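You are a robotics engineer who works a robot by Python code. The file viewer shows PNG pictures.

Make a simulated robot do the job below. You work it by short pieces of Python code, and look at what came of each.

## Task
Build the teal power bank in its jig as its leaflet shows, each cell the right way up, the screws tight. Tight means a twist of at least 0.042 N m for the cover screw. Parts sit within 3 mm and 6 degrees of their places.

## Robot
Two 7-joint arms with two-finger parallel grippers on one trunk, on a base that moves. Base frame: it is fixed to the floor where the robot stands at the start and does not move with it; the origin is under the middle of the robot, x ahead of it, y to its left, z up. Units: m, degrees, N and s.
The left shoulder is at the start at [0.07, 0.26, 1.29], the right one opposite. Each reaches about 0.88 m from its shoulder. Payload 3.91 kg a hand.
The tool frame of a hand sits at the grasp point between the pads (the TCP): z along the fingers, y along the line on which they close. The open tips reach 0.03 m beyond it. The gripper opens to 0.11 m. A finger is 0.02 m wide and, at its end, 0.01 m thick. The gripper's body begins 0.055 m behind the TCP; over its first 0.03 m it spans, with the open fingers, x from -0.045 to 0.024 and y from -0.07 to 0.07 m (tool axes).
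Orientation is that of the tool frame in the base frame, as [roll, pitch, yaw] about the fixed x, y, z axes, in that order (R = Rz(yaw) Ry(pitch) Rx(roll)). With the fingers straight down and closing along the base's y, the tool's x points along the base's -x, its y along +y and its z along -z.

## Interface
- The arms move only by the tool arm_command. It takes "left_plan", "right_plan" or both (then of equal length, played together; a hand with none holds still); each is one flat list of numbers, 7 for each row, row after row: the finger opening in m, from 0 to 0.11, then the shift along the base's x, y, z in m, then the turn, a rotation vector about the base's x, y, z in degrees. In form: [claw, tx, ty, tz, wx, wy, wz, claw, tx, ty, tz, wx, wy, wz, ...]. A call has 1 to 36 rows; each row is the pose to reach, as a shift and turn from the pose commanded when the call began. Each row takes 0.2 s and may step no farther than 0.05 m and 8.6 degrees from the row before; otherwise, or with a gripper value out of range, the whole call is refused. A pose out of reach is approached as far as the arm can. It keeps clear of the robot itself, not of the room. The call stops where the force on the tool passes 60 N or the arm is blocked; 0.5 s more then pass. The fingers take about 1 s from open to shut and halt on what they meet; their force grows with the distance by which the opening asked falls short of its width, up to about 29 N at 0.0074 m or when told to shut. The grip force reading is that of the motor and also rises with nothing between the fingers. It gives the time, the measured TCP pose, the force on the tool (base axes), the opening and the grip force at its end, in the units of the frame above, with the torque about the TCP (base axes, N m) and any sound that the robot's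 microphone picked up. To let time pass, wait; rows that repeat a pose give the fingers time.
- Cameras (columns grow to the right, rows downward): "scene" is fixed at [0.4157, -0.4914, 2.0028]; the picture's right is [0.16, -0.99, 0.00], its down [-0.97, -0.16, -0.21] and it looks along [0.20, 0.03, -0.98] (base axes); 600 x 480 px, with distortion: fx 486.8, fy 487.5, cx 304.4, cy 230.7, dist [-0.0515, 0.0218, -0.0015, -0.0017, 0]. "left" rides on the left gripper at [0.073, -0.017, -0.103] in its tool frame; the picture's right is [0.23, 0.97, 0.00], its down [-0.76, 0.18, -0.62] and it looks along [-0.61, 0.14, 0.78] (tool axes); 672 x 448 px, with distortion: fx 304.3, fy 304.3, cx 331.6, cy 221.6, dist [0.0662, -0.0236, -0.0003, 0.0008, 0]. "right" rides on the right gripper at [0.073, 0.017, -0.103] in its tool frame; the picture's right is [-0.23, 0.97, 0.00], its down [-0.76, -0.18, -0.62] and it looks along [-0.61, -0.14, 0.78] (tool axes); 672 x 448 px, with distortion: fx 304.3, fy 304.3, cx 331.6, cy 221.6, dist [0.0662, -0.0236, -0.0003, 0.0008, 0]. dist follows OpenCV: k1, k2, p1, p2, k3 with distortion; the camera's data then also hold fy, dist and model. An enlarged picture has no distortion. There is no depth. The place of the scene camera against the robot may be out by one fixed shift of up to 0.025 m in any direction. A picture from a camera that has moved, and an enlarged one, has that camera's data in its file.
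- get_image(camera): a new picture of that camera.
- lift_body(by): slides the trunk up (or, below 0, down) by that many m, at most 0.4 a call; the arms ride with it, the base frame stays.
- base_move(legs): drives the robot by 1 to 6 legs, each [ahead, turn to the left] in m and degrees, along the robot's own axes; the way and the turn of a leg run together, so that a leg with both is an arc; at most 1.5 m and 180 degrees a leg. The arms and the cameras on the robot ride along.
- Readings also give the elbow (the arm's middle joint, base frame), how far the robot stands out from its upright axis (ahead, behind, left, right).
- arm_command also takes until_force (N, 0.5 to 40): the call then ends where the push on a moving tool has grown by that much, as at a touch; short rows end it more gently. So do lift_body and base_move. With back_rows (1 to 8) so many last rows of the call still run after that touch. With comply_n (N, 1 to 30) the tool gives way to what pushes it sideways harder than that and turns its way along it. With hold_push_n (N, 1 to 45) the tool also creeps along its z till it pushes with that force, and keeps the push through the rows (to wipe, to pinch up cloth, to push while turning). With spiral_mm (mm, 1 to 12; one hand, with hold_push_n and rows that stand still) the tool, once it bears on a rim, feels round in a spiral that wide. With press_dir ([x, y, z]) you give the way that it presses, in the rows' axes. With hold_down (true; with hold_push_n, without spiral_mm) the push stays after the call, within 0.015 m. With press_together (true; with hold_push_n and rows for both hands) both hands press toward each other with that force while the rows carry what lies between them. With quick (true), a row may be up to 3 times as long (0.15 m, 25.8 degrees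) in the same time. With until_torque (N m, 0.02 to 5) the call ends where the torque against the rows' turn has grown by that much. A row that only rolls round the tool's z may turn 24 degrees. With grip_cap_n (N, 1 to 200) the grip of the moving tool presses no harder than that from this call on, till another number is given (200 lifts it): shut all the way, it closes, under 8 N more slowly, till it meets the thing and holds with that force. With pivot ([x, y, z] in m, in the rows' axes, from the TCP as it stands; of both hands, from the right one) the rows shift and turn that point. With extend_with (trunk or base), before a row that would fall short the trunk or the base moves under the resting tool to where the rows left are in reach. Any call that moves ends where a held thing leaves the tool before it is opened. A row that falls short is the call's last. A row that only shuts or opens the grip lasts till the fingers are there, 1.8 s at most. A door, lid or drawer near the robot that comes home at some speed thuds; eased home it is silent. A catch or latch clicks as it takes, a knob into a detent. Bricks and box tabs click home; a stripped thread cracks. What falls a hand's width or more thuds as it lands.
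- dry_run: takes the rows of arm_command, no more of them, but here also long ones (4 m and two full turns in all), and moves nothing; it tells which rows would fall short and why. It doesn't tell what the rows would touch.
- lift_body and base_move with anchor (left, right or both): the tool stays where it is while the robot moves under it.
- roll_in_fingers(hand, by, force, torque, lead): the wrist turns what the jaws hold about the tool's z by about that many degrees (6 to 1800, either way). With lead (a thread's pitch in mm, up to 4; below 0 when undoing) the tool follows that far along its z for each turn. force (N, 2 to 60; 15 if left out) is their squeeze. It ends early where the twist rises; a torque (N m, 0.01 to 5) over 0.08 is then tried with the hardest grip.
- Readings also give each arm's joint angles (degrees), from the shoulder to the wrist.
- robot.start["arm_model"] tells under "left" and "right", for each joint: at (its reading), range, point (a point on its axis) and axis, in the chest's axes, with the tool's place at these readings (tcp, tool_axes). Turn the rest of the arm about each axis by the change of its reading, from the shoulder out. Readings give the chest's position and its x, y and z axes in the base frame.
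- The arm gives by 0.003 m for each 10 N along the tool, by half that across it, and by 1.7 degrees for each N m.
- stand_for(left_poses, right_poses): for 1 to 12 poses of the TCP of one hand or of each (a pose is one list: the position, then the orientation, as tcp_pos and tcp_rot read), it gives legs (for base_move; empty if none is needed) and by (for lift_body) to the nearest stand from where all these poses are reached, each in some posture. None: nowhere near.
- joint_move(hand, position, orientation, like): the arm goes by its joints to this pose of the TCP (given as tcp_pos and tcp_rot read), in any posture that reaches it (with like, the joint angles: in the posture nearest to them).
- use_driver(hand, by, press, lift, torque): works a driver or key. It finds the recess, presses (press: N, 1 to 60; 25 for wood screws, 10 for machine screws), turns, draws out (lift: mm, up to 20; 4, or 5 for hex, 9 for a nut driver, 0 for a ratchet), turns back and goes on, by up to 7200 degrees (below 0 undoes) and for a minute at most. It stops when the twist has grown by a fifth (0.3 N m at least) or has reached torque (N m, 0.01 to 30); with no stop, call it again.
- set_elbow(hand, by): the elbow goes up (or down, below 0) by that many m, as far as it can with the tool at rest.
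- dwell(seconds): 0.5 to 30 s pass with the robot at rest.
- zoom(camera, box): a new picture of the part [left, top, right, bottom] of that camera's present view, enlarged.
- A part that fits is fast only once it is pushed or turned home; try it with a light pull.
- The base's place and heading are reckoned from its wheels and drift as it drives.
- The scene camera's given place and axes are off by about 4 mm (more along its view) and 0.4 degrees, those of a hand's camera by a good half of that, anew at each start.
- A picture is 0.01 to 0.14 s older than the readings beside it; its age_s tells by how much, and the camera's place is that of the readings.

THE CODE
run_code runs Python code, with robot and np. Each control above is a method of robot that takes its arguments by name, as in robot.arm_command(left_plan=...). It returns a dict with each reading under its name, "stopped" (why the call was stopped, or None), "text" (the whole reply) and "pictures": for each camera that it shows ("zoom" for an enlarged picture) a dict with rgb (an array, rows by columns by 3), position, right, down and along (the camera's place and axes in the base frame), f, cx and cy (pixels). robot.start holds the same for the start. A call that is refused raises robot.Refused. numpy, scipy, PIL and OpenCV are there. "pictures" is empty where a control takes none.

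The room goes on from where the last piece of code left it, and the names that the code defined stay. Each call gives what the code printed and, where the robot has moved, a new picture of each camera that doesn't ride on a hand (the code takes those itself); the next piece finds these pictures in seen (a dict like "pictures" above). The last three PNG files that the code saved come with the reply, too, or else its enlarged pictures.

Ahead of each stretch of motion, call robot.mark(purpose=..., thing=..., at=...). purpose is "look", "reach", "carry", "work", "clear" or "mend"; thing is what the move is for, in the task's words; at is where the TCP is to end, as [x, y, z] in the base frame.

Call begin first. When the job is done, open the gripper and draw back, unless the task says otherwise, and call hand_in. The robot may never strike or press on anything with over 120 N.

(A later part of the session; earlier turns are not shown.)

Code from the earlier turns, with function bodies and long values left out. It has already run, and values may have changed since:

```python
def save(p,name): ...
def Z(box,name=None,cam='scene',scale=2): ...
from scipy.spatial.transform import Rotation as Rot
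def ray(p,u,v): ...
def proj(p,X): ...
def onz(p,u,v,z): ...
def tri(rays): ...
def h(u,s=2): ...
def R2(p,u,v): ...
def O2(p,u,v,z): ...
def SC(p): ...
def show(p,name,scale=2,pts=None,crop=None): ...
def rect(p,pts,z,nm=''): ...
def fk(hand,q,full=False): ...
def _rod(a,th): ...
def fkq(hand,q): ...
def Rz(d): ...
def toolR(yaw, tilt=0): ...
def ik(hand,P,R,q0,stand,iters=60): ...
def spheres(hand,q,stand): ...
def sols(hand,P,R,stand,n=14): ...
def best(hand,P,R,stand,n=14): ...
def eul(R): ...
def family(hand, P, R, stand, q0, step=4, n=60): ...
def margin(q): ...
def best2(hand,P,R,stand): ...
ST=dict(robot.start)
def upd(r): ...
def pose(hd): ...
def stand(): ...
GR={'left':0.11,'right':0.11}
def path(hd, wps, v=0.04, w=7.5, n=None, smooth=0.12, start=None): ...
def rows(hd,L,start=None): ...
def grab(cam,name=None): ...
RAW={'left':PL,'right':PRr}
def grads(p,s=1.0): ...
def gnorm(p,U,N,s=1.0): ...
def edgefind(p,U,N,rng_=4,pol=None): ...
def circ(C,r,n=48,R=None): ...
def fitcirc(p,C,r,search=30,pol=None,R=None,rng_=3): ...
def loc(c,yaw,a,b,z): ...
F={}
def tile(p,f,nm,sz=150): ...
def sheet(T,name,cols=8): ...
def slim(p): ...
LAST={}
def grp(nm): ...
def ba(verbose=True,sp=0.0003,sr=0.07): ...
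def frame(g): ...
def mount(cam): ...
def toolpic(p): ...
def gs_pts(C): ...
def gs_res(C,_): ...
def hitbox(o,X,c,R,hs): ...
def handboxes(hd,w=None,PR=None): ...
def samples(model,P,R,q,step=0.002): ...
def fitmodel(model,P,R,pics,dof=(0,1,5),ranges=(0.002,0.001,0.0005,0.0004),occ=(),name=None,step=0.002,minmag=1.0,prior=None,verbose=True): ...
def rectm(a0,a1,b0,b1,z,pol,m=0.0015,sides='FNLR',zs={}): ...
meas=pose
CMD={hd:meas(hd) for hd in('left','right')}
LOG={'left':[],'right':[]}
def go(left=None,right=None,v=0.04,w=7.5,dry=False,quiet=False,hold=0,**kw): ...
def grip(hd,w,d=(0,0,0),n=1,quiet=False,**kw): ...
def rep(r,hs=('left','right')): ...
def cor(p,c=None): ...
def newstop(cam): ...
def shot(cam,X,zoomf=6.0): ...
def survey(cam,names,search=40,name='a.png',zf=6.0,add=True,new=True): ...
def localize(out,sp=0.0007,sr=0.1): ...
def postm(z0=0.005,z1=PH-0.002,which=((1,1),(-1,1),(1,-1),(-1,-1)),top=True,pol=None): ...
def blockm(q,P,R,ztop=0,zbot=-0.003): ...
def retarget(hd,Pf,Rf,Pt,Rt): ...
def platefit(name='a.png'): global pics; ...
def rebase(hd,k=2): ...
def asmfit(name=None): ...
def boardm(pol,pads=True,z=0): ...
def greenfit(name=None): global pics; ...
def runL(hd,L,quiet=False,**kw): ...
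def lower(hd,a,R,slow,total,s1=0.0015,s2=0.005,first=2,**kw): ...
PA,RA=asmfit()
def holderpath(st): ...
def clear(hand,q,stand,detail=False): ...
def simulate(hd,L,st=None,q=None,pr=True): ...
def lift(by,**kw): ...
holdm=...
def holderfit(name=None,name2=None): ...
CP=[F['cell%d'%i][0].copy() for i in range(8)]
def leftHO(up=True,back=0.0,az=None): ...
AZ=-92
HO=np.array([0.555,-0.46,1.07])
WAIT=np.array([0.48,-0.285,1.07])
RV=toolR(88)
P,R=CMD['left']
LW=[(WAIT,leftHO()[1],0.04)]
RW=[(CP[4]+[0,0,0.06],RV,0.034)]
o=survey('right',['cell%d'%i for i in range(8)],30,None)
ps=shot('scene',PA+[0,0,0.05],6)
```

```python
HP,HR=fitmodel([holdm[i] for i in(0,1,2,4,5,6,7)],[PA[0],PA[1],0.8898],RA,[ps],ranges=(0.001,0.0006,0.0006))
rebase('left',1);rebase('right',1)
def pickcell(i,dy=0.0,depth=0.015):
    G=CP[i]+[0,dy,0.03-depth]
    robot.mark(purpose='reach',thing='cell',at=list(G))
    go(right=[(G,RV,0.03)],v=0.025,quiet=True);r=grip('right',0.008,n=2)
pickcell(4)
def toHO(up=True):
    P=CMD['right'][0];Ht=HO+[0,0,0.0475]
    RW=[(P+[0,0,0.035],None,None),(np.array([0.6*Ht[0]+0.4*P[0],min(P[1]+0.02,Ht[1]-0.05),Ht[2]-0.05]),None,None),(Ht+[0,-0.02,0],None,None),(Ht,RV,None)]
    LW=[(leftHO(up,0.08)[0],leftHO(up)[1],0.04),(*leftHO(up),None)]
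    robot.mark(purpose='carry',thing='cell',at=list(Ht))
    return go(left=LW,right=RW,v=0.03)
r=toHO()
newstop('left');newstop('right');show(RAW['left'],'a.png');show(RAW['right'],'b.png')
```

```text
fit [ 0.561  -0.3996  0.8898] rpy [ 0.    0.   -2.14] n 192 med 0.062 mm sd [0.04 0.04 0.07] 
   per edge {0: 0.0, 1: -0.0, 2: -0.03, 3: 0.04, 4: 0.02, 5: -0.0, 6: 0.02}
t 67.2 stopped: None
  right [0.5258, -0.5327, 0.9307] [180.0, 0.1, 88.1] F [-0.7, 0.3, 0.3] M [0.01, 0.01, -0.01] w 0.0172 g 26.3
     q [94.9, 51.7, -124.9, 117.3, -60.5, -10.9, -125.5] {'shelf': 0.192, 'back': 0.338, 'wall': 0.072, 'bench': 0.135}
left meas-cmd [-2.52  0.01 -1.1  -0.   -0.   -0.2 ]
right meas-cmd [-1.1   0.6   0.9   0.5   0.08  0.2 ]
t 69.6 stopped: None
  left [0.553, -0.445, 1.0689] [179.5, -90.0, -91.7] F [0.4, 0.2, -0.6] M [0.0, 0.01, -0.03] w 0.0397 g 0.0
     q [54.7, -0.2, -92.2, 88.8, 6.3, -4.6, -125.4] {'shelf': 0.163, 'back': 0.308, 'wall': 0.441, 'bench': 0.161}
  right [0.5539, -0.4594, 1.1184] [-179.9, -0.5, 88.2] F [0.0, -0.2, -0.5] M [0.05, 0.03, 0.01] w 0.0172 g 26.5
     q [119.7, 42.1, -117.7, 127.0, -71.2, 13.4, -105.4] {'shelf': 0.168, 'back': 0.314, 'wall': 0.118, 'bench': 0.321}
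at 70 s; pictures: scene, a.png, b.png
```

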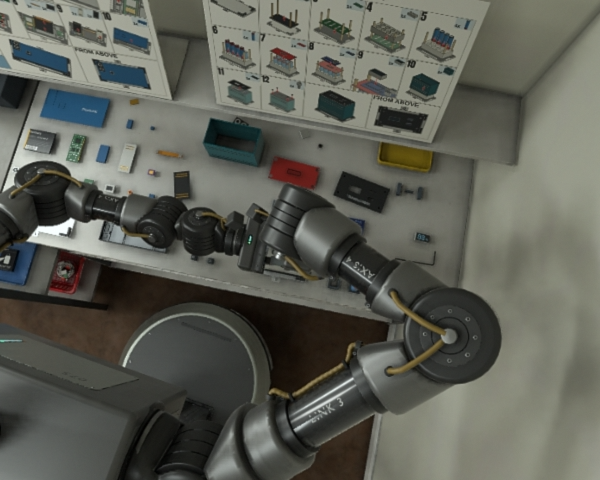

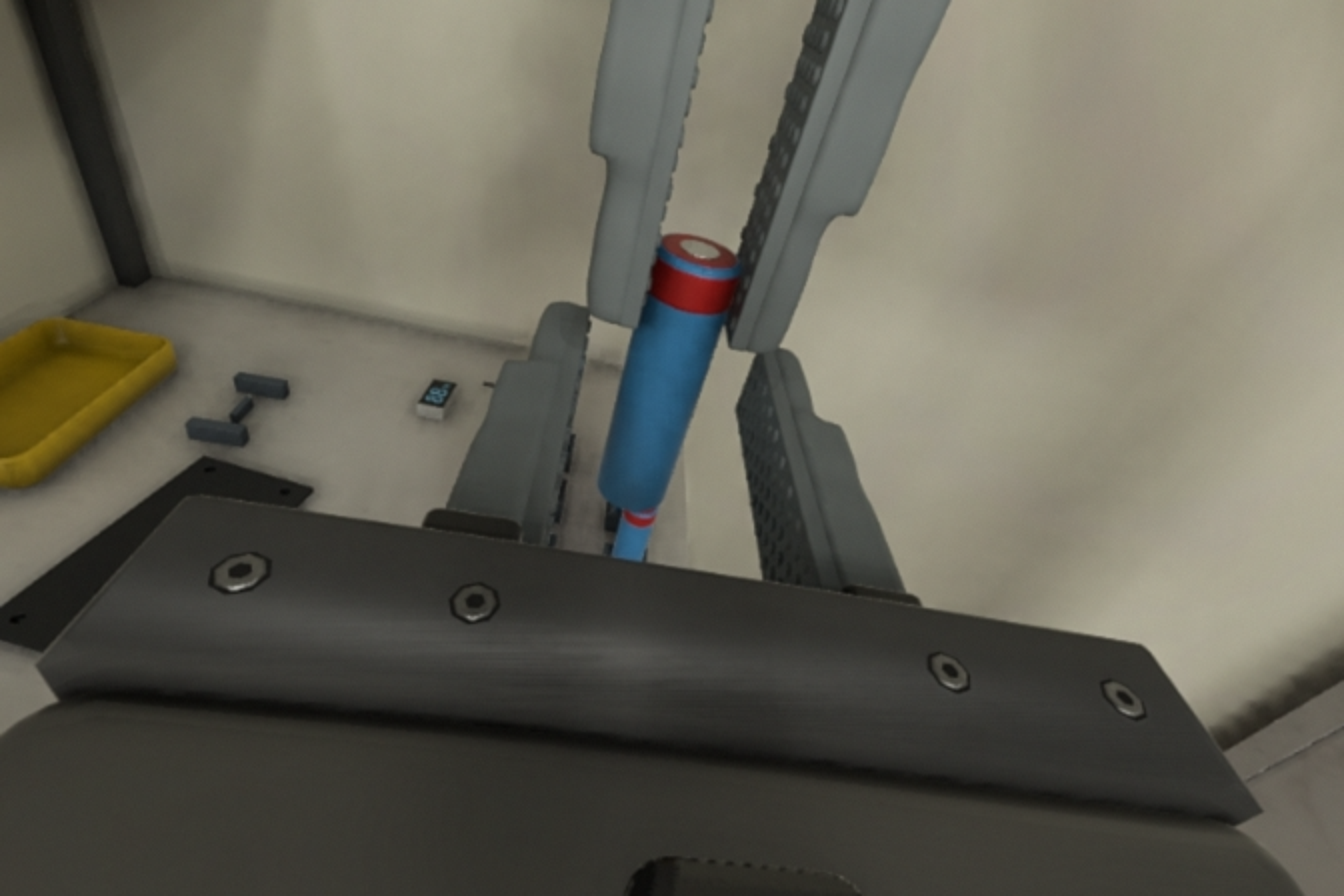

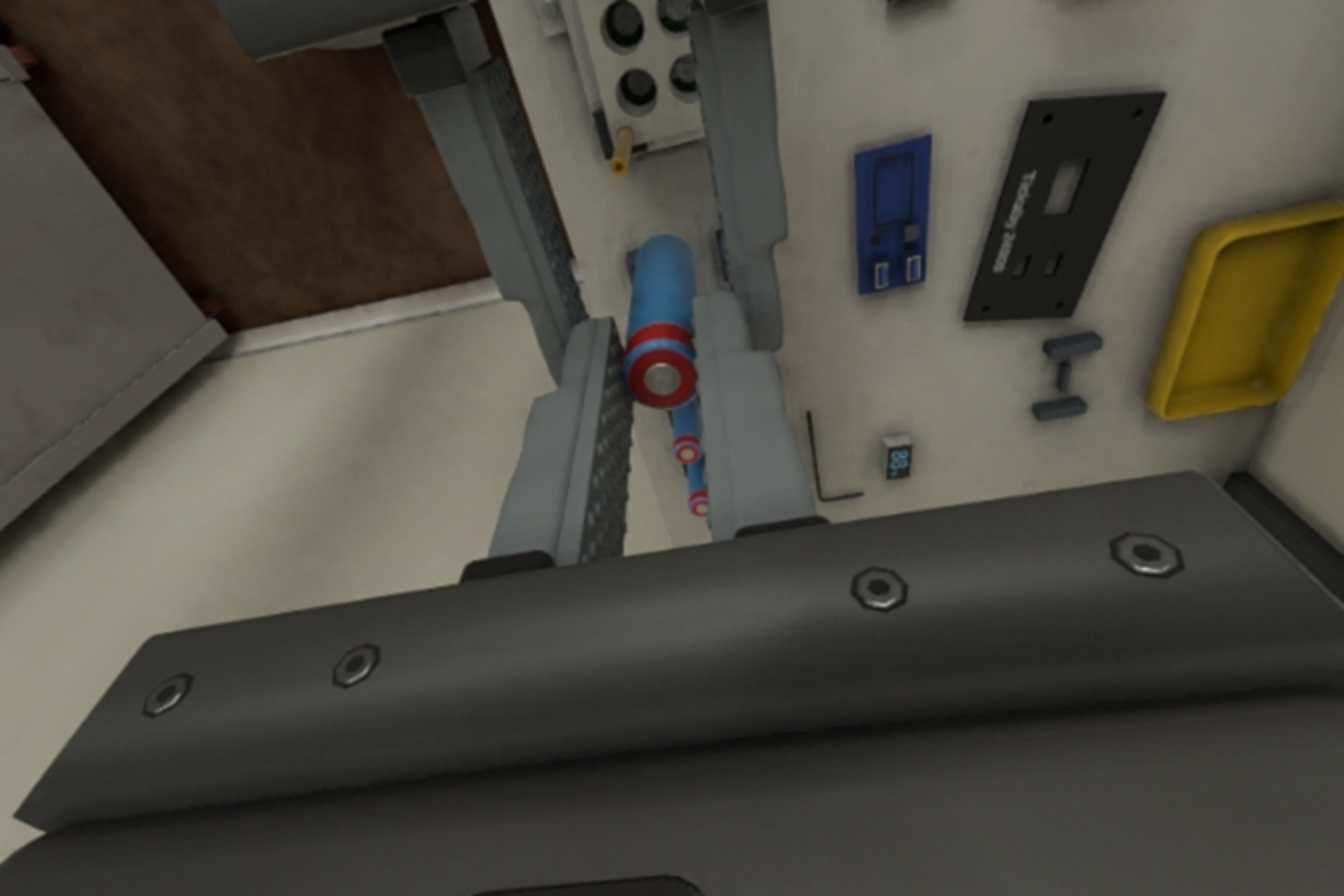

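```python
CR=0.00915
def tp(p):
    q=toolpic(p);q.pop('stop',None);return q
def cellm(top='button',z0=-0.062,z1=-0.014):
    M=[('cyl',(0,0,z0),(0,0,z1),CR,(1,0,-1))]
    if top=='button': M.append(('circ',(0,0,0),0.004,(0,-1,-1)))
    return M
I3=(np.zeros(3),np.eye(3))
def cell_in_left(up=True,name=None,top='button'):
    P,R=meas('left');s=1 if up else -1
    Rc=np.array([[0,0,s],[0,-s,0],[1,0,0.]]) ;Pc=np.array([s*0.0325,0,0.015])
    pics=[tp(shot('left',P+R@np.array([s*x,0,0.015]),3)) for x in (0.018,-0.015)]
    Pc,Rc=fitmodel(cellm(top),Pc,Rc,pics,dof=(0,1,2,4,5),ranges=(0.003,0.0015,0.0006,0.0004),occ=handboxes('left',PR=I3),name=name,prior=[.005,.005,.005,1,.03,.03],verbose=False)
    print('left frame: centre',Pc-Rc[:,2]*0.0325,'axis',Rc[:,2]);return Pc,Rc
def cell_in_right(name=None,top='button',z=0.015,x=0.0,M=None):
    P,R=meas('right');Rc=np.diag([1,-1,-1.]);Pc=np.array([x,0,z])
    pics=[tp(shot('right',P+R@np.array([x,0,z+0.022]),3.2))]
    Pc,Rc=fitmodel(M or cellm(top),Pc,Rc,pics,dof=(0,1,2,3,4),ranges=(0.002,0.001,0.0006,0.0004),occ=handboxes('right',ST['right_width']+0.004,I3),name=name,prior=[.004,.001,.003,.01,.02,1],verbose=False)
    print('right frame: top',Pc,'axis',Rc[:,2]);return Pc,Rc
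cell_in_left(True,'a.png');cell_in_right('b.png');
```

```text
left frame: centre [ 0.001  -0.0015  0.0169] axis [ 0.9999  0.0117 -0.0012]
right frame: top [-0.0006 -0.0005  0.0154] axis [ 0.0125 -0.0106 -0.9999]
at 70 s; pictures: a.png, b.png
```

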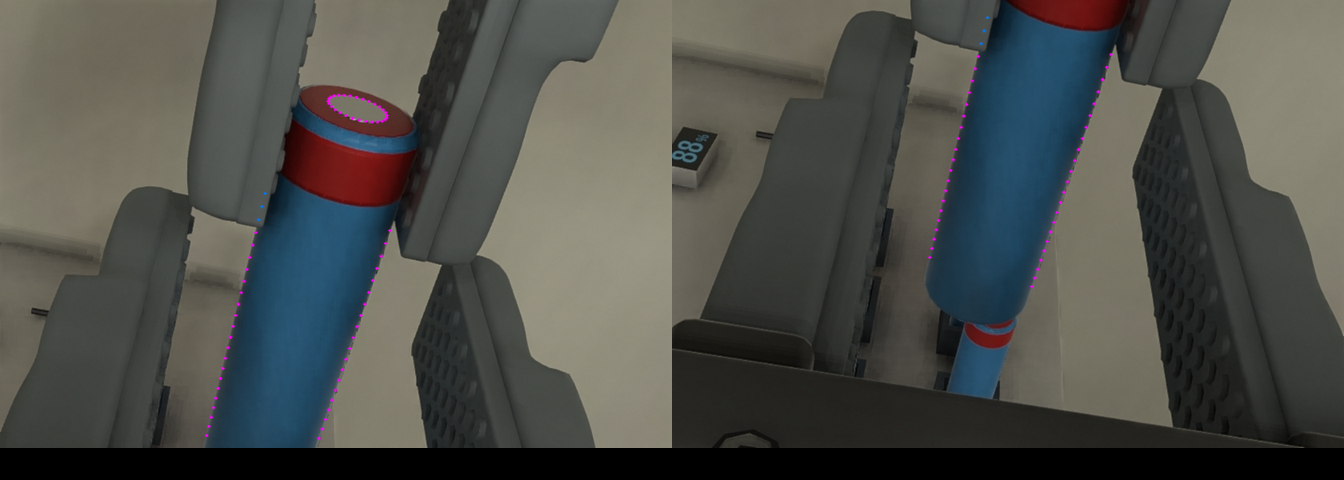

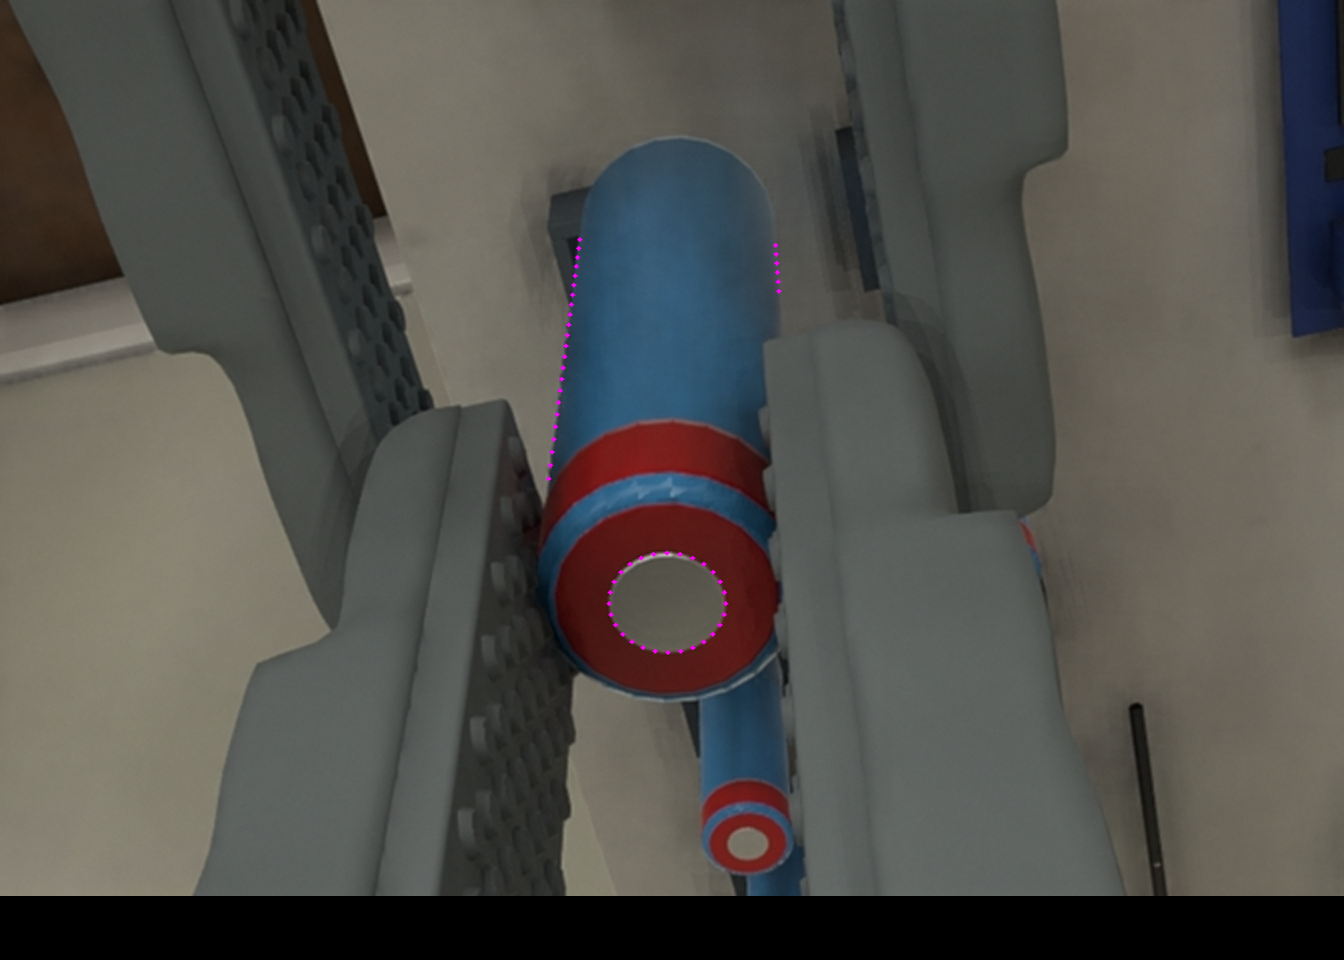

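```python
def both(Ll,Lr,quiet=True,**kw):
    r=upd(robot.arm_command(left_plan=Ll,right_plan=Lr,**kw))
    if r['stopped'] or not quiet: rep(r)
    return r
def flip(up,Pc,Rc):
    c=Pc-Rc[:,2]*0.0325;d=CMD['left'][1]@np.array([c[0],c[1],0])
    robot.mark(purpose='work',thing='cell',at=list(CMD['left'][0]+d))
    r=upd(robot.arm_command(left_plan=[0.028,*d,0,0,0]+[0.008,*d,0,0,0]*2));GR['left']=0.008;CMD['left']=(CMD['left'][0]+d,CMD['left'][1]);rep(r)
    assert 0.015<ST['left_width']<0.02 and ST['left_grip_force']>15
    grip('right',0.03,quiet=True)
    z=CMD['left'][1][:,2]*(-1 if up else 1)
    ang=[0,0,8,26,48,71,94,117,140,160,174,180];rise=[0.01,0.023,0.03]+[0.03]*9
    r=both(sum([[0.008,0,0,0,*(z*a)] for a in ang],[]),sum([[0.03,0,0,h_,0,0,0] for h_ in rise],[]),quiet=False)
    CMD['left']=(CMD['left'][0],Rot.from_rotvec(z*180,degrees=True).as_matrix()@CMD['left'][1]);CMD['right']=(CMD['right'][0]+[0,0,0.03],CMD['right'][1])
    newstop('left');newstop('right')
Pc,Rc=cell_in_left(True);flip(True,Pc,Rc)
show(RAW['left'],'a.png');P,R=meas('right');p=shot('right',P+R@[0,0,0.06],3.2);show(p,'b.png')
```

```text
left frame: centre [ 0.001  -0.0015  0.0169] axis [ 0.9999  0.012  -0.0015]
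t 70.5 stopped: None
  left [0.5541, -0.4452, 1.0696] [169.3, -89.9, -81.4] F [1.9, -0.3, 0.8] M [-0.01, 0.04, 0.03] w 0.017 g 28.1
     q [54.9, -0.3, -92.1, 88.5, 6.1, -4.6, -125.2] {'shelf': 0.162, 'back': 0.308, 'wall': 0.44, 'bench': 0.162}
  right [0.5538, -0.4595, 1.1183] [-179.8, -0.5, 88.2] F [-1.6, 1.0, 0.2] M [0.02, 0.07, -0.04] w 0.0172 g 26.5
     q [119.7, 42.2, -117.7, 126.9, -71.2, 13.4, -105.5] {'shelf': 0.167, 'back': 0.313, 'wall': 0.117, 'bench': 0.321}
t 74.1 stopped: None
  left [0.5545, -0.4446, 1.0704] [-95.9, 89.5, 172.3] F [0.0, -0.6, 0.7] M [0.04, 0.03, -0.02] w 0.017 g 28.4
     q [28.2, -9.5, -49.1, 87.2, -34.0, -10.7, 25.9] {'shelf': 0.172, 'back': 0.315, 'wall': 0.441, 'bench': 0.092}
  right [0.5546, -0.4591, 1.1477] [-179.8, -0.5, 88.2] F [-0.4, 0.5, 0.2] M [0.0, -0.02, 0.0] w 0.0302 g 0.1
     q [123.2, 42.3, -116.0, 126.5, -73.2, 18.0, -105.8] {'shelf': 0.167, 'back': 0.313, 'wall': 0.118, 'bench': 0.351}
at 74 s; pictures: scene, a.png, b.png
```

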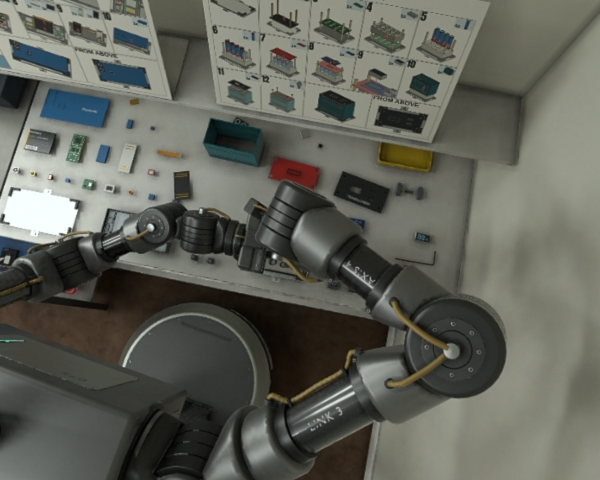

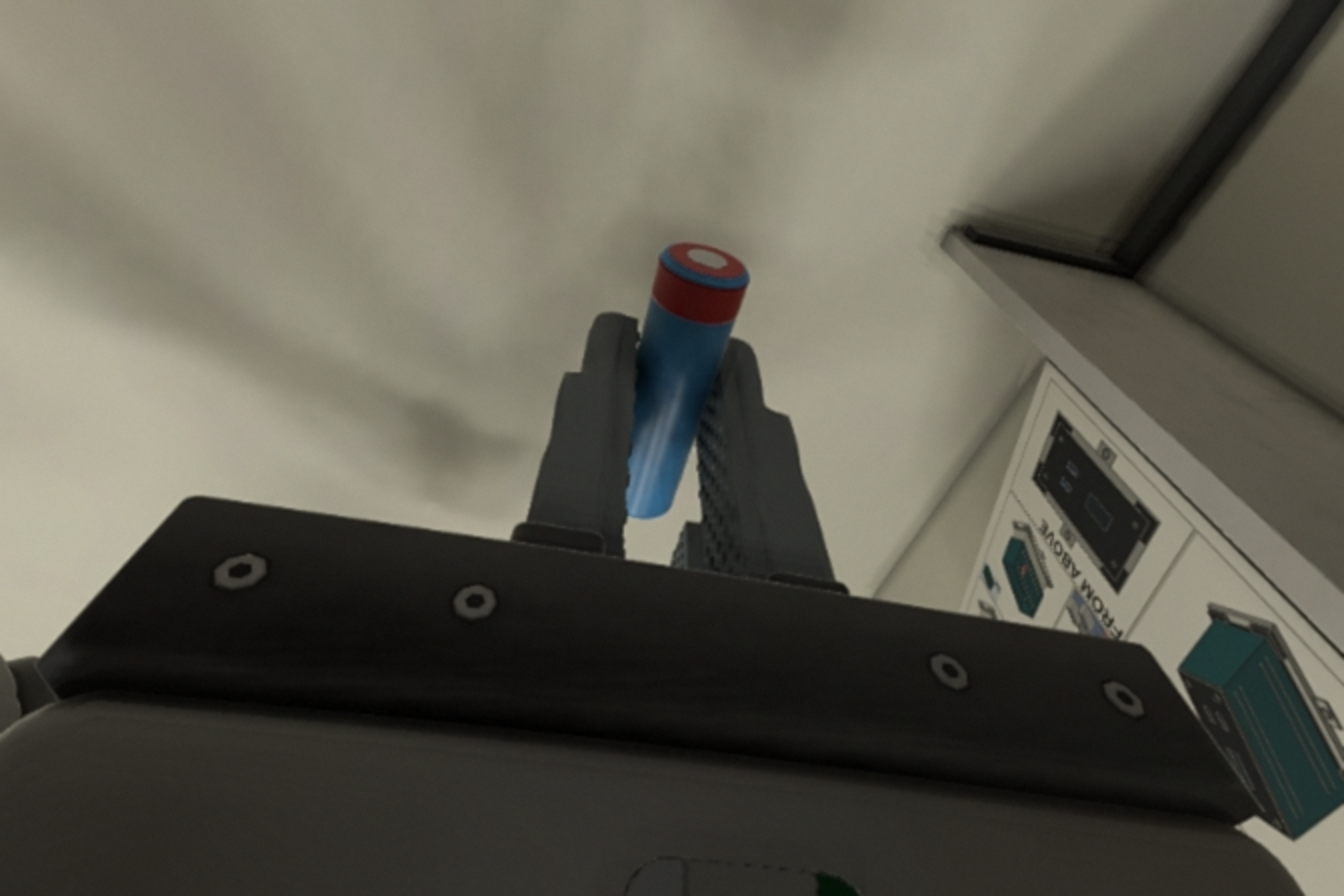

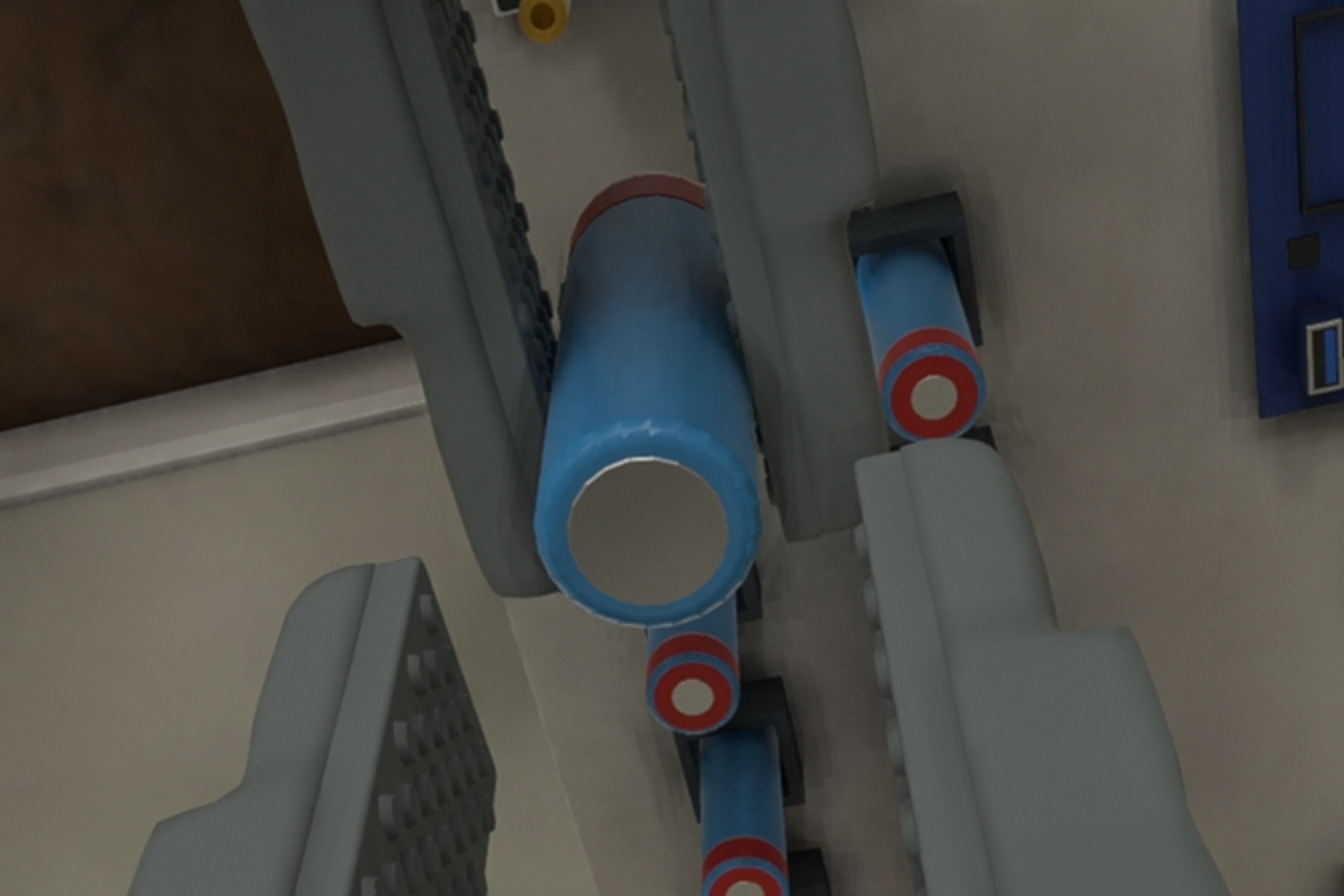

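```python
NEG=[('cyl',(0,0,-0.02),(0,0,-0.002),CR,(1,0,-1)),('circ',(0,0,0),0.0065,(-1,0,1))]
def cell_top_right(name=None):
    P,R=meas('right');Rc=np.diag([1,-1,-1.]);Pc=np.array([0,0,0.045])
    pics=[tp(shot('right',P+R@np.array([0,0,0.055]),4))]
    Pc,Rc=fitmodel(NEG,Pc,Rc,pics,dof=(0,1,2),ranges=(0.003,0.0015,0.0006,0.0004),name=name,prior=[.004,.003,.002,.01,.02,1],verbose=name is not None)
    print('right frame: top',Pc);return Pc
Pt=cell_top_right('a.png')
def hole(a,b): return HP+HR@np.array([a*.0125,b*.025,0])
def leftaway(up): return [(leftHO(up,0.07)[0],None,None),(WAIT,leftHO(up)[1],0.04)]
go(left=leftaway(False),dry=True);
```

```text
fit [ 0.0002 -0.0019  0.0458] rpy [180.   0.   0.] n 44 med 0.034 mm sd [0.44 0.13 0.89] 
   per edge {0: -0.04, 1: 0.01}
right frame: top [ 0.0002 -0.0019  0.0458]
7 rows: every row is in reach
sim left [ 14.  11. -46. 122. -39. -16.  34.] err 0.0000 min margin 15 {'shelf': 0.169, 'back': 0.312, 'wall': 0.45, 'bench': 0.073}
at 74 s; pictures: scene, a.png
```

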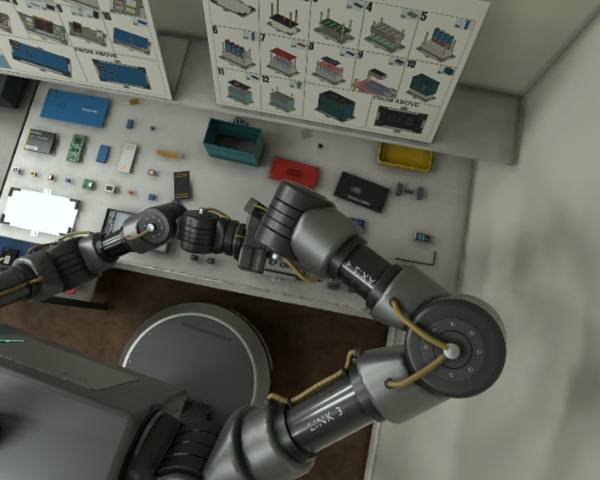

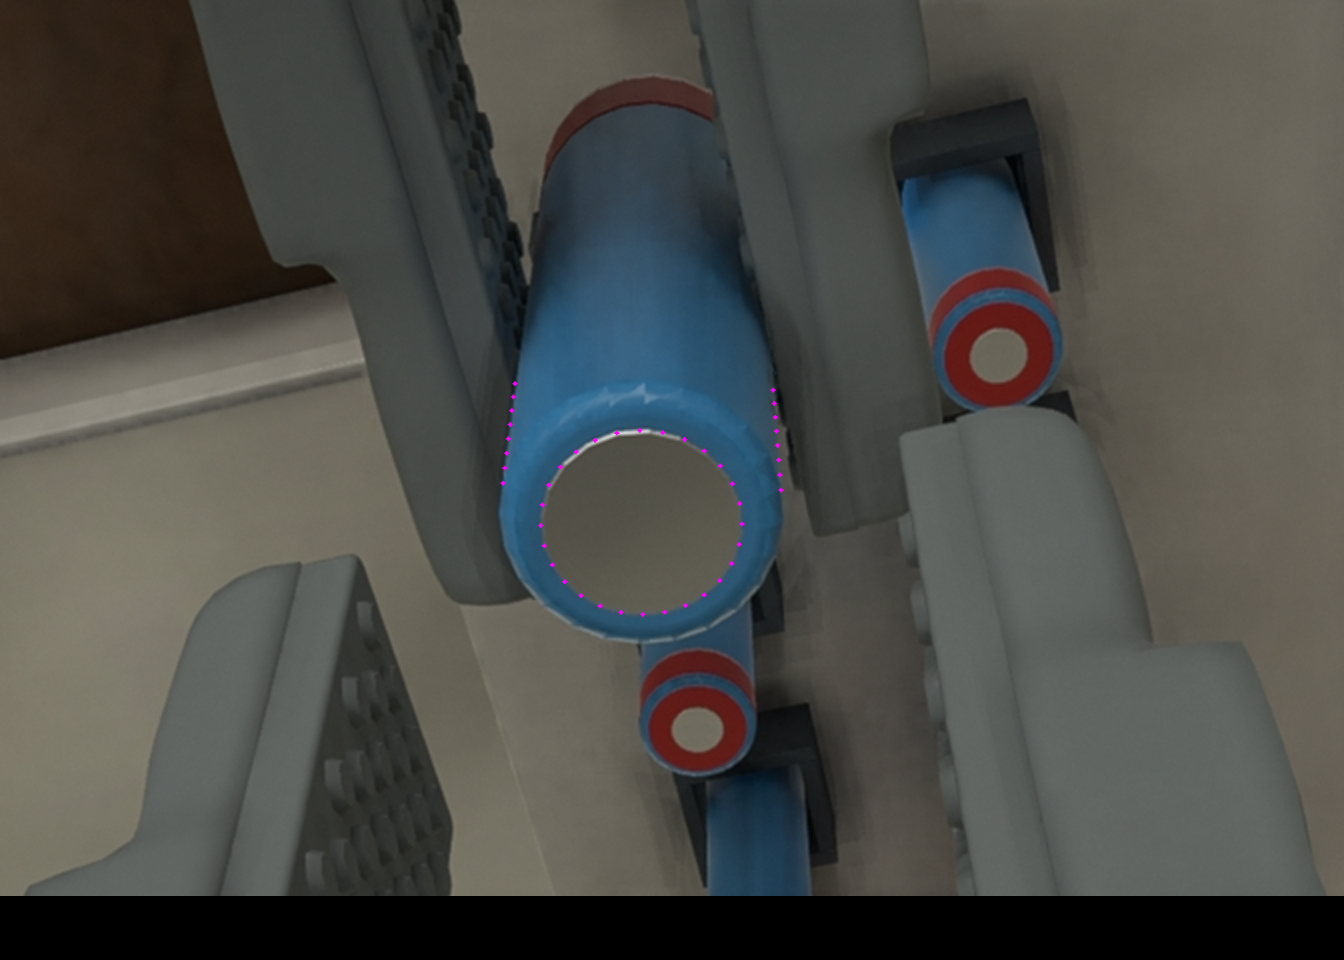

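```python
def go2(left,right,vl=0.04,vr=0.035,dl=0,dr=0,quiet=False):
    Ll=[(*CMD['left'],GR['left'])]*dl+path('left',left,vl,start=CMD['left']);Lr=[(*CMD['right'],GR['right'])]*dr+path('right',right,vr,start=CMD['right'])
    n=max(len(Ll),len(Lr));Ll+=[Ll[-1]]*(n-len(Ll));Lr+=[Lr[-1]]*(n-len(Lr))
    r=upd(robot.arm_command(left_plan=rows('left',Ll,CMD['left']),right_plan=rows('right',Lr,CMD['right'])))
    assert r['stopped'] is None,r['text']
    for k,l in(('left',Ll),('right',Lr)):
        CMD[k]=l[-1][:2];GR[k]=l[-1][2];P,R=meas(k);LOG[k].append(np.r_[(P-CMD[k][0])*1e3,Rot.from_matrix(R@CMD[k][1].T).as_rotvec(degrees=True)])
        if not quiet: print(k,'meas-cmd',LOG[k][-1].round(2))
    if not quiet: rep(r)
    return r
def retake(Pt,xw,b,up_after):
    P,R=CMD['right'];G=P+R@(Pt-[xw,0,0.015])
    robot.mark(purpose='reach',thing='cell',at=list(G))
    go(right=[(G,None,0.028)],v=0.02,quiet=True);r=grip('right',0.008,n=2,quiet=True);rep(r)
    assert 0.015<ST['right_width']<0.02 and ST['right_grip_force']>15
    grip('left',0.034,quiet=True)
    H=hole(1,b)-RV[:,0]*xw+[0,0,0.085]
    robot.mark(purpose='carry',thing='cell',at=list(H-[0,0,0.032]))
    go2(leftaway(up_after),[(H+[0,0,0.10],RV,None),(H+[0,0,0.03],None,None),(H,None,None)],dr=4 if b<0 else 5,vr=0.03)
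retake(Pt,-0.0025,-1.5,False)
newstop('right');show(RAW['right'],'a.png')
```

```text
t 76.0 stopped: None
  left [0.5544, -0.4446, 1.0703] [-106.0, 89.8, 162.3] F [-1.0, 0.0, 0.8] M [0.0, 0.0, -0.01] w 0.017 g 28.1
     q [28.3, -9.5, -49.2, 87.2, -33.9, -10.6, 25.7] {'shelf': 0.172, 'back': 0.315, 'wall': 0.441, 'bench': 0.093}
  right [0.5529, -0.4567, 1.1176] [179.8, -0.5, 88.2] F [1.3, -0.9, 0.3] M [-0.01, -0.01, 0.03] w 0.0172 g 26.3
     q [119.8, 41.9, -118.1, 127.7, -70.4, 12.8, -104.6] {'shelf': 0.17, 'back': 0.316, 'wall': 0.118, 'bench': 0.32}
left meas-cmd [-2.9   2.3  -0.9   0.06  0.19 -0.  ]
right meas-cmd [0.11 0.88 0.2  0.5  0.08 0.1 ]
t 79.7 stopped: None
  left [0.4771, -0.2827, 1.0691] [-106.4, 89.8, 161.6] F [-0.1, 0.7, -0.2] M [-0.01, -0.01, 0.01] w 0.0402 g 0.1
     q [13.2, 10.9, -46.0, 122.0, -38.2, -16.5, 34.0] {'shelf': 0.254, 'back': 0.398, 'wall': 0.599, 'bench': 0.089}
  right [0.5723, -0.4342, 0.975] [-179.9, -0.5, 88.1] F [-0.3, 0.5, -0.6] M [0.02, -0.01, 0.01] w 0.0172 g 25.2
     q [99.9, 35.3, -122.7, 117.7, -62.0, -4.7, -108.4] {'shelf': 0.15, 'back': 0.296, 'wall': 0.146, 'bench': 0.179}
at 80 s; pictures: scene, a.png
```

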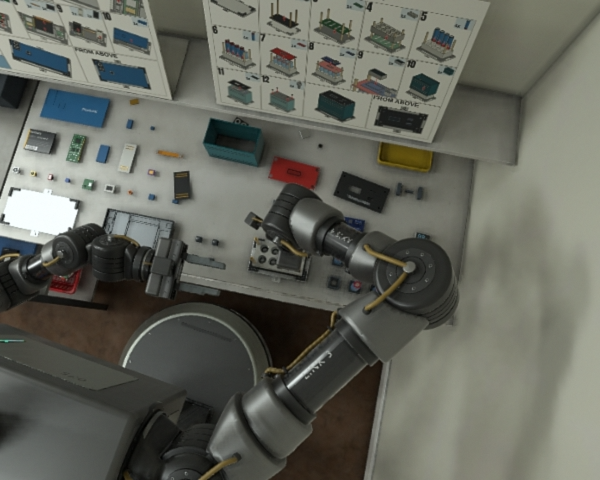

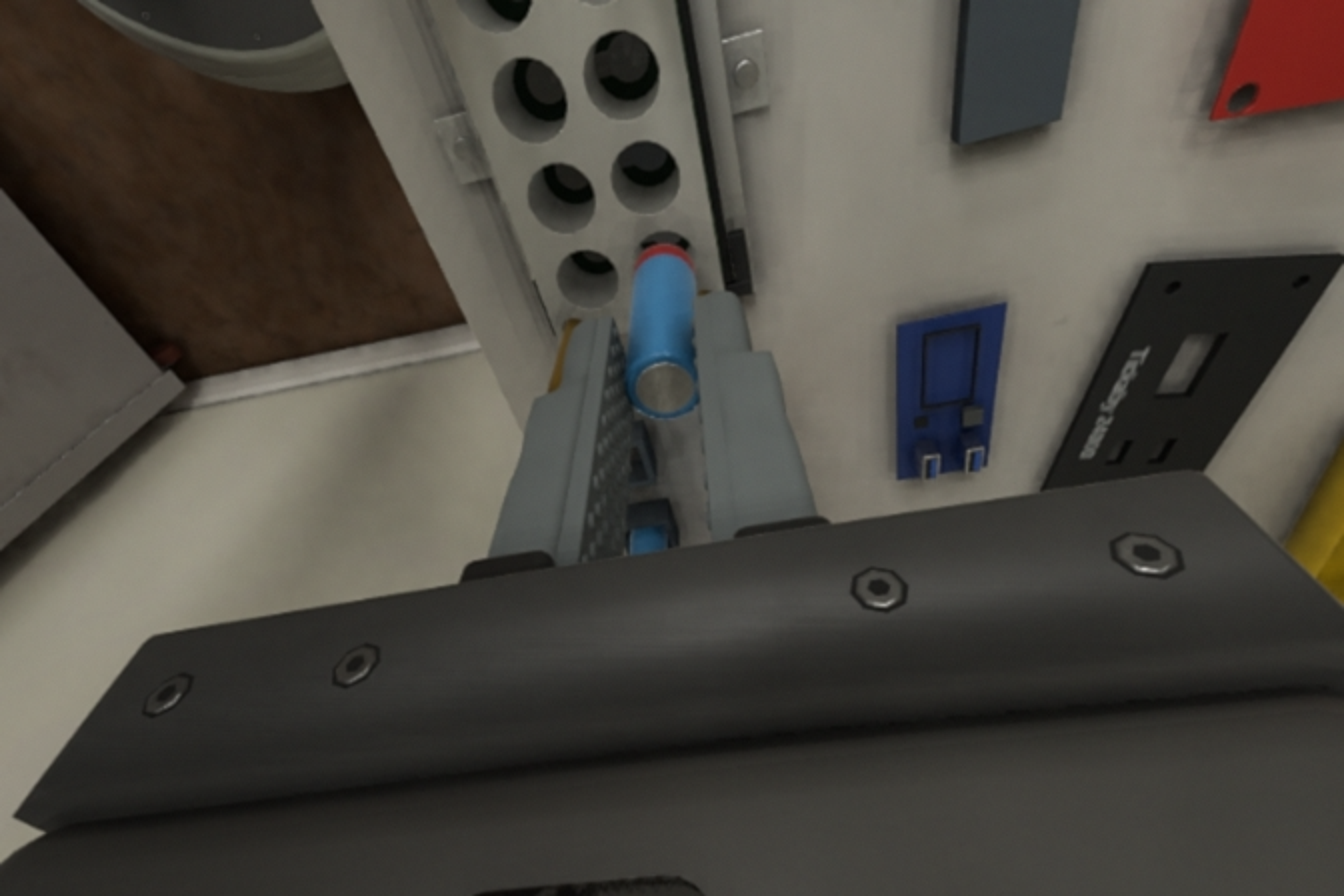

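```python
_samples0=samples
def samples(model,P,R,q,step=0.002):
    X=[];T=[];pol=[];idx=[]
    for j,m in enumerate(model):
        if m[0]=='arc':
            C=P+R@np.array(m[1]);v=R.T@(q['position']-C);a0=np.arctan2(v[1],v[0])+(np.pi if m[3]<0 else 0);a=a0+np.radians(abs(m[3]))*np.linspace(-1,1,15)
            u=np.stack([np.cos(a),np.sin(a),0*a],1)@R.T;tt=np.stack([-np.sin(a),np.cos(a),0*a],1)@R.T;x=C+u*m[2];t=np.c_[tt,u];pl=[m[-1]]*len(a)
        else: x,t,pl,_=_samples0([m],P,R,q,step)
        X.append(x);T.append(t);pol+=pl;idx+=[j]*len(x)
    return np.vstack(X),np.vstack(T),pol,np.array(idx)
for nm in('cell0','cell4','cell1'):
    p=LAST[nm][0];Pz,_=fitmodel([('arc',(0,0,0),CR+0.00005,60,(-1,0.3,1))],F[nm][0]-[0,0,0.009],np.eye(3),[p],dof=(2,),ranges=(0.0012,0.0006),verbose=False);print(F[nm][0][2]-Pz[2])
show(LAST['cell0'][0],'c.png')
P,R=meas('right');p=shot('right',hole(1,-1.5)+[0,0.005,0.005],6);show(p,'b.png')
```

```text
0.009228195329953337
0.009195246029982895
0.009231857515288433
at 80 s; pictures: c.png, b.png
```

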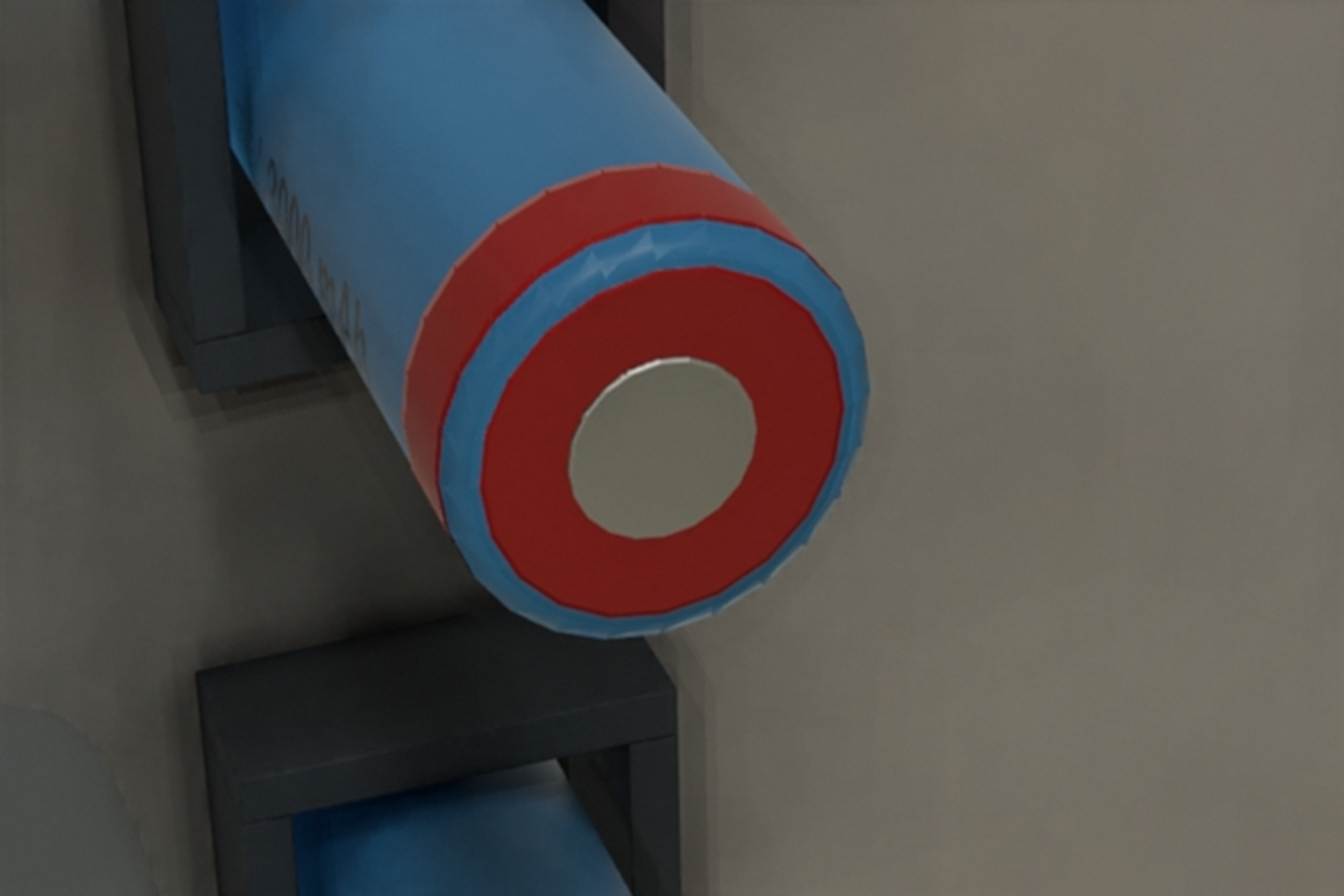

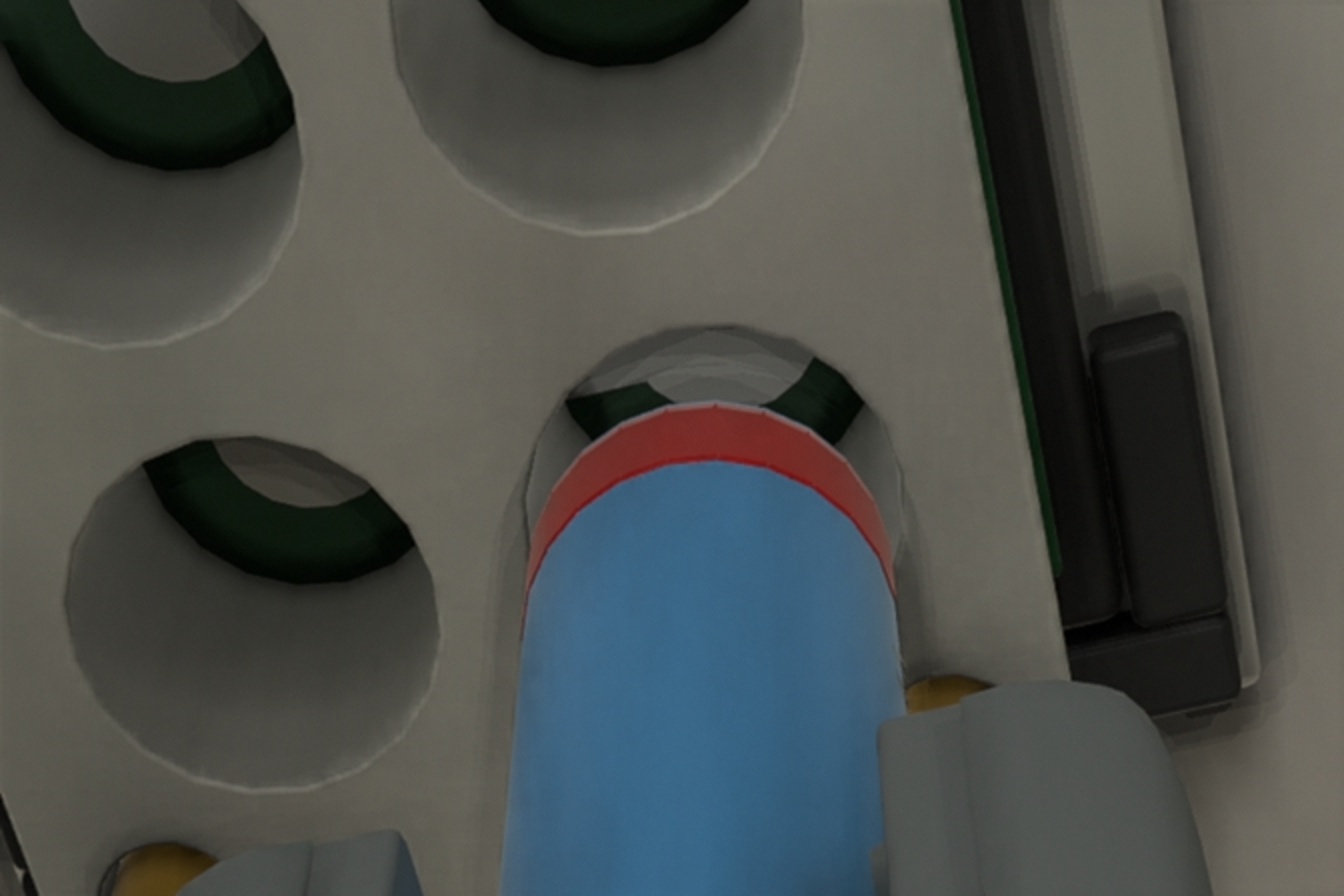

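```python
NEGF=[('cyl',(0,0,-0.054),(0,0,-0.016),CR,(1,0,-1)),('circ',(0,0,0),0.0065,(-1,0,1)),('arc',(0,0,-0.056),CR+0.00005,60,(1,-0.3,-1))]
POSF=[('cyl',(0,0,-0.062),(0,0,-0.016),CR,(1,0,-1)),('circ',(0,0,0),0.0041,(0,-1,-1)),('arc',(0,0,-0.0092),CR+0.00005,50,(-1,0.3,1)),('arc',(0,0,-0.0642),CR-0.00005,55,(1,0,-1))]
FILLED=set()
def cellvshole(a,b,xw,M,ztop=0.015,name=None,name2=None,zs=0.0005):
    newstop('right');P,R=meas('right');Ht=hole(a,b)
    pics=[shot('right',P+R@np.array([xw,0,ztop+0.022]),3.6),shot('right',Ht+[-a*0.0125,0.022,0],2.6)]
    Pc,Rc=fitmodel(M,P+R@[xw,0,ztop],R@toolR(90).T,pics[:1],dof=(0,1,2,3,4),ranges=(0.002,0.001,0.0005,0.0003),occ=handboxes('right',ST['right_width']+0.004),name=name,prior=[.003,.003,zs,.02,.02,1],verbose=name is not None)
    hm=[('circ',(aa*.0125,bb*.025,0),0.00975,(1,1,1)) for aa in(1,-1) for bb in(1.5,.5,-.5,-1.5) if (aa,bb) not in FILLED]
    occ=handboxes('right')+[(Pc+Rc@[0,0,-0.0326],Rc,np.array([.0097,.0097,.033]))]+[(hole(*f)+[0,0,0.02],HR,np.array([.0097,.0097,.019])) for f in FILLED]
    many=len(hm)>3
    Ph,Rh=fitmodel(hm,HP,HR,pics,dof=(0,1,2,5),ranges=(0.002,0.001,0.0005,0.0003),occ=occ,name=name2,prior=[.003,.003,.001,1,1,.003],verbose=name2 is not None,minmag=0.7)
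    Hh=Ph+Rh@[a*.0125,b*.025,0];B=Pc+Rc@[0,0,-0.0652]
    print('top in tool',R.T@(Pc-P),'tilt deg',np.degrees(Rc[:2,2]).round(2),'bottom-hole mm',((B-Hh)*1e3).round(2),'holder shift',((Ph-HP)*1e3).round(2))
    return Pc,Rc,Hh
Pc,Rc,Hh=cellvshole(1,-1.5,-0.0025,NEGF,name='a.png',name2='b.png')
```

```text
fit [ 0.5725 -0.4388  0.9599] rpy [-0.43  0.26 -1.9 ] n 59 med 0.019 mm sd [0.12 0.29 0.43 0.19 0.15] 
   per edge {0: -0.0, 1: -0.01, 2: -0.01}
fit [ 0.5615 -0.4004  0.8897] rpy [ 0.    0.   -2.12] n 188 med 0.060 mm sd [0.06 0.08 0.28 0.08] 
   per edge {1: 0.02, 2: -0.0, 3: 0.02, 4: 0.17, 5: 0.04, 6: 0.01, 7: 0.01}
top in tool [-0.0047  0.0004  0.0151] tilt deg [0.27 0.42] bottom-hole mm [-0.43 -0.96  5.02] holder shift [ 0.51 -0.75 -0.12]
at 80 s; pictures: a.png, b.png
```

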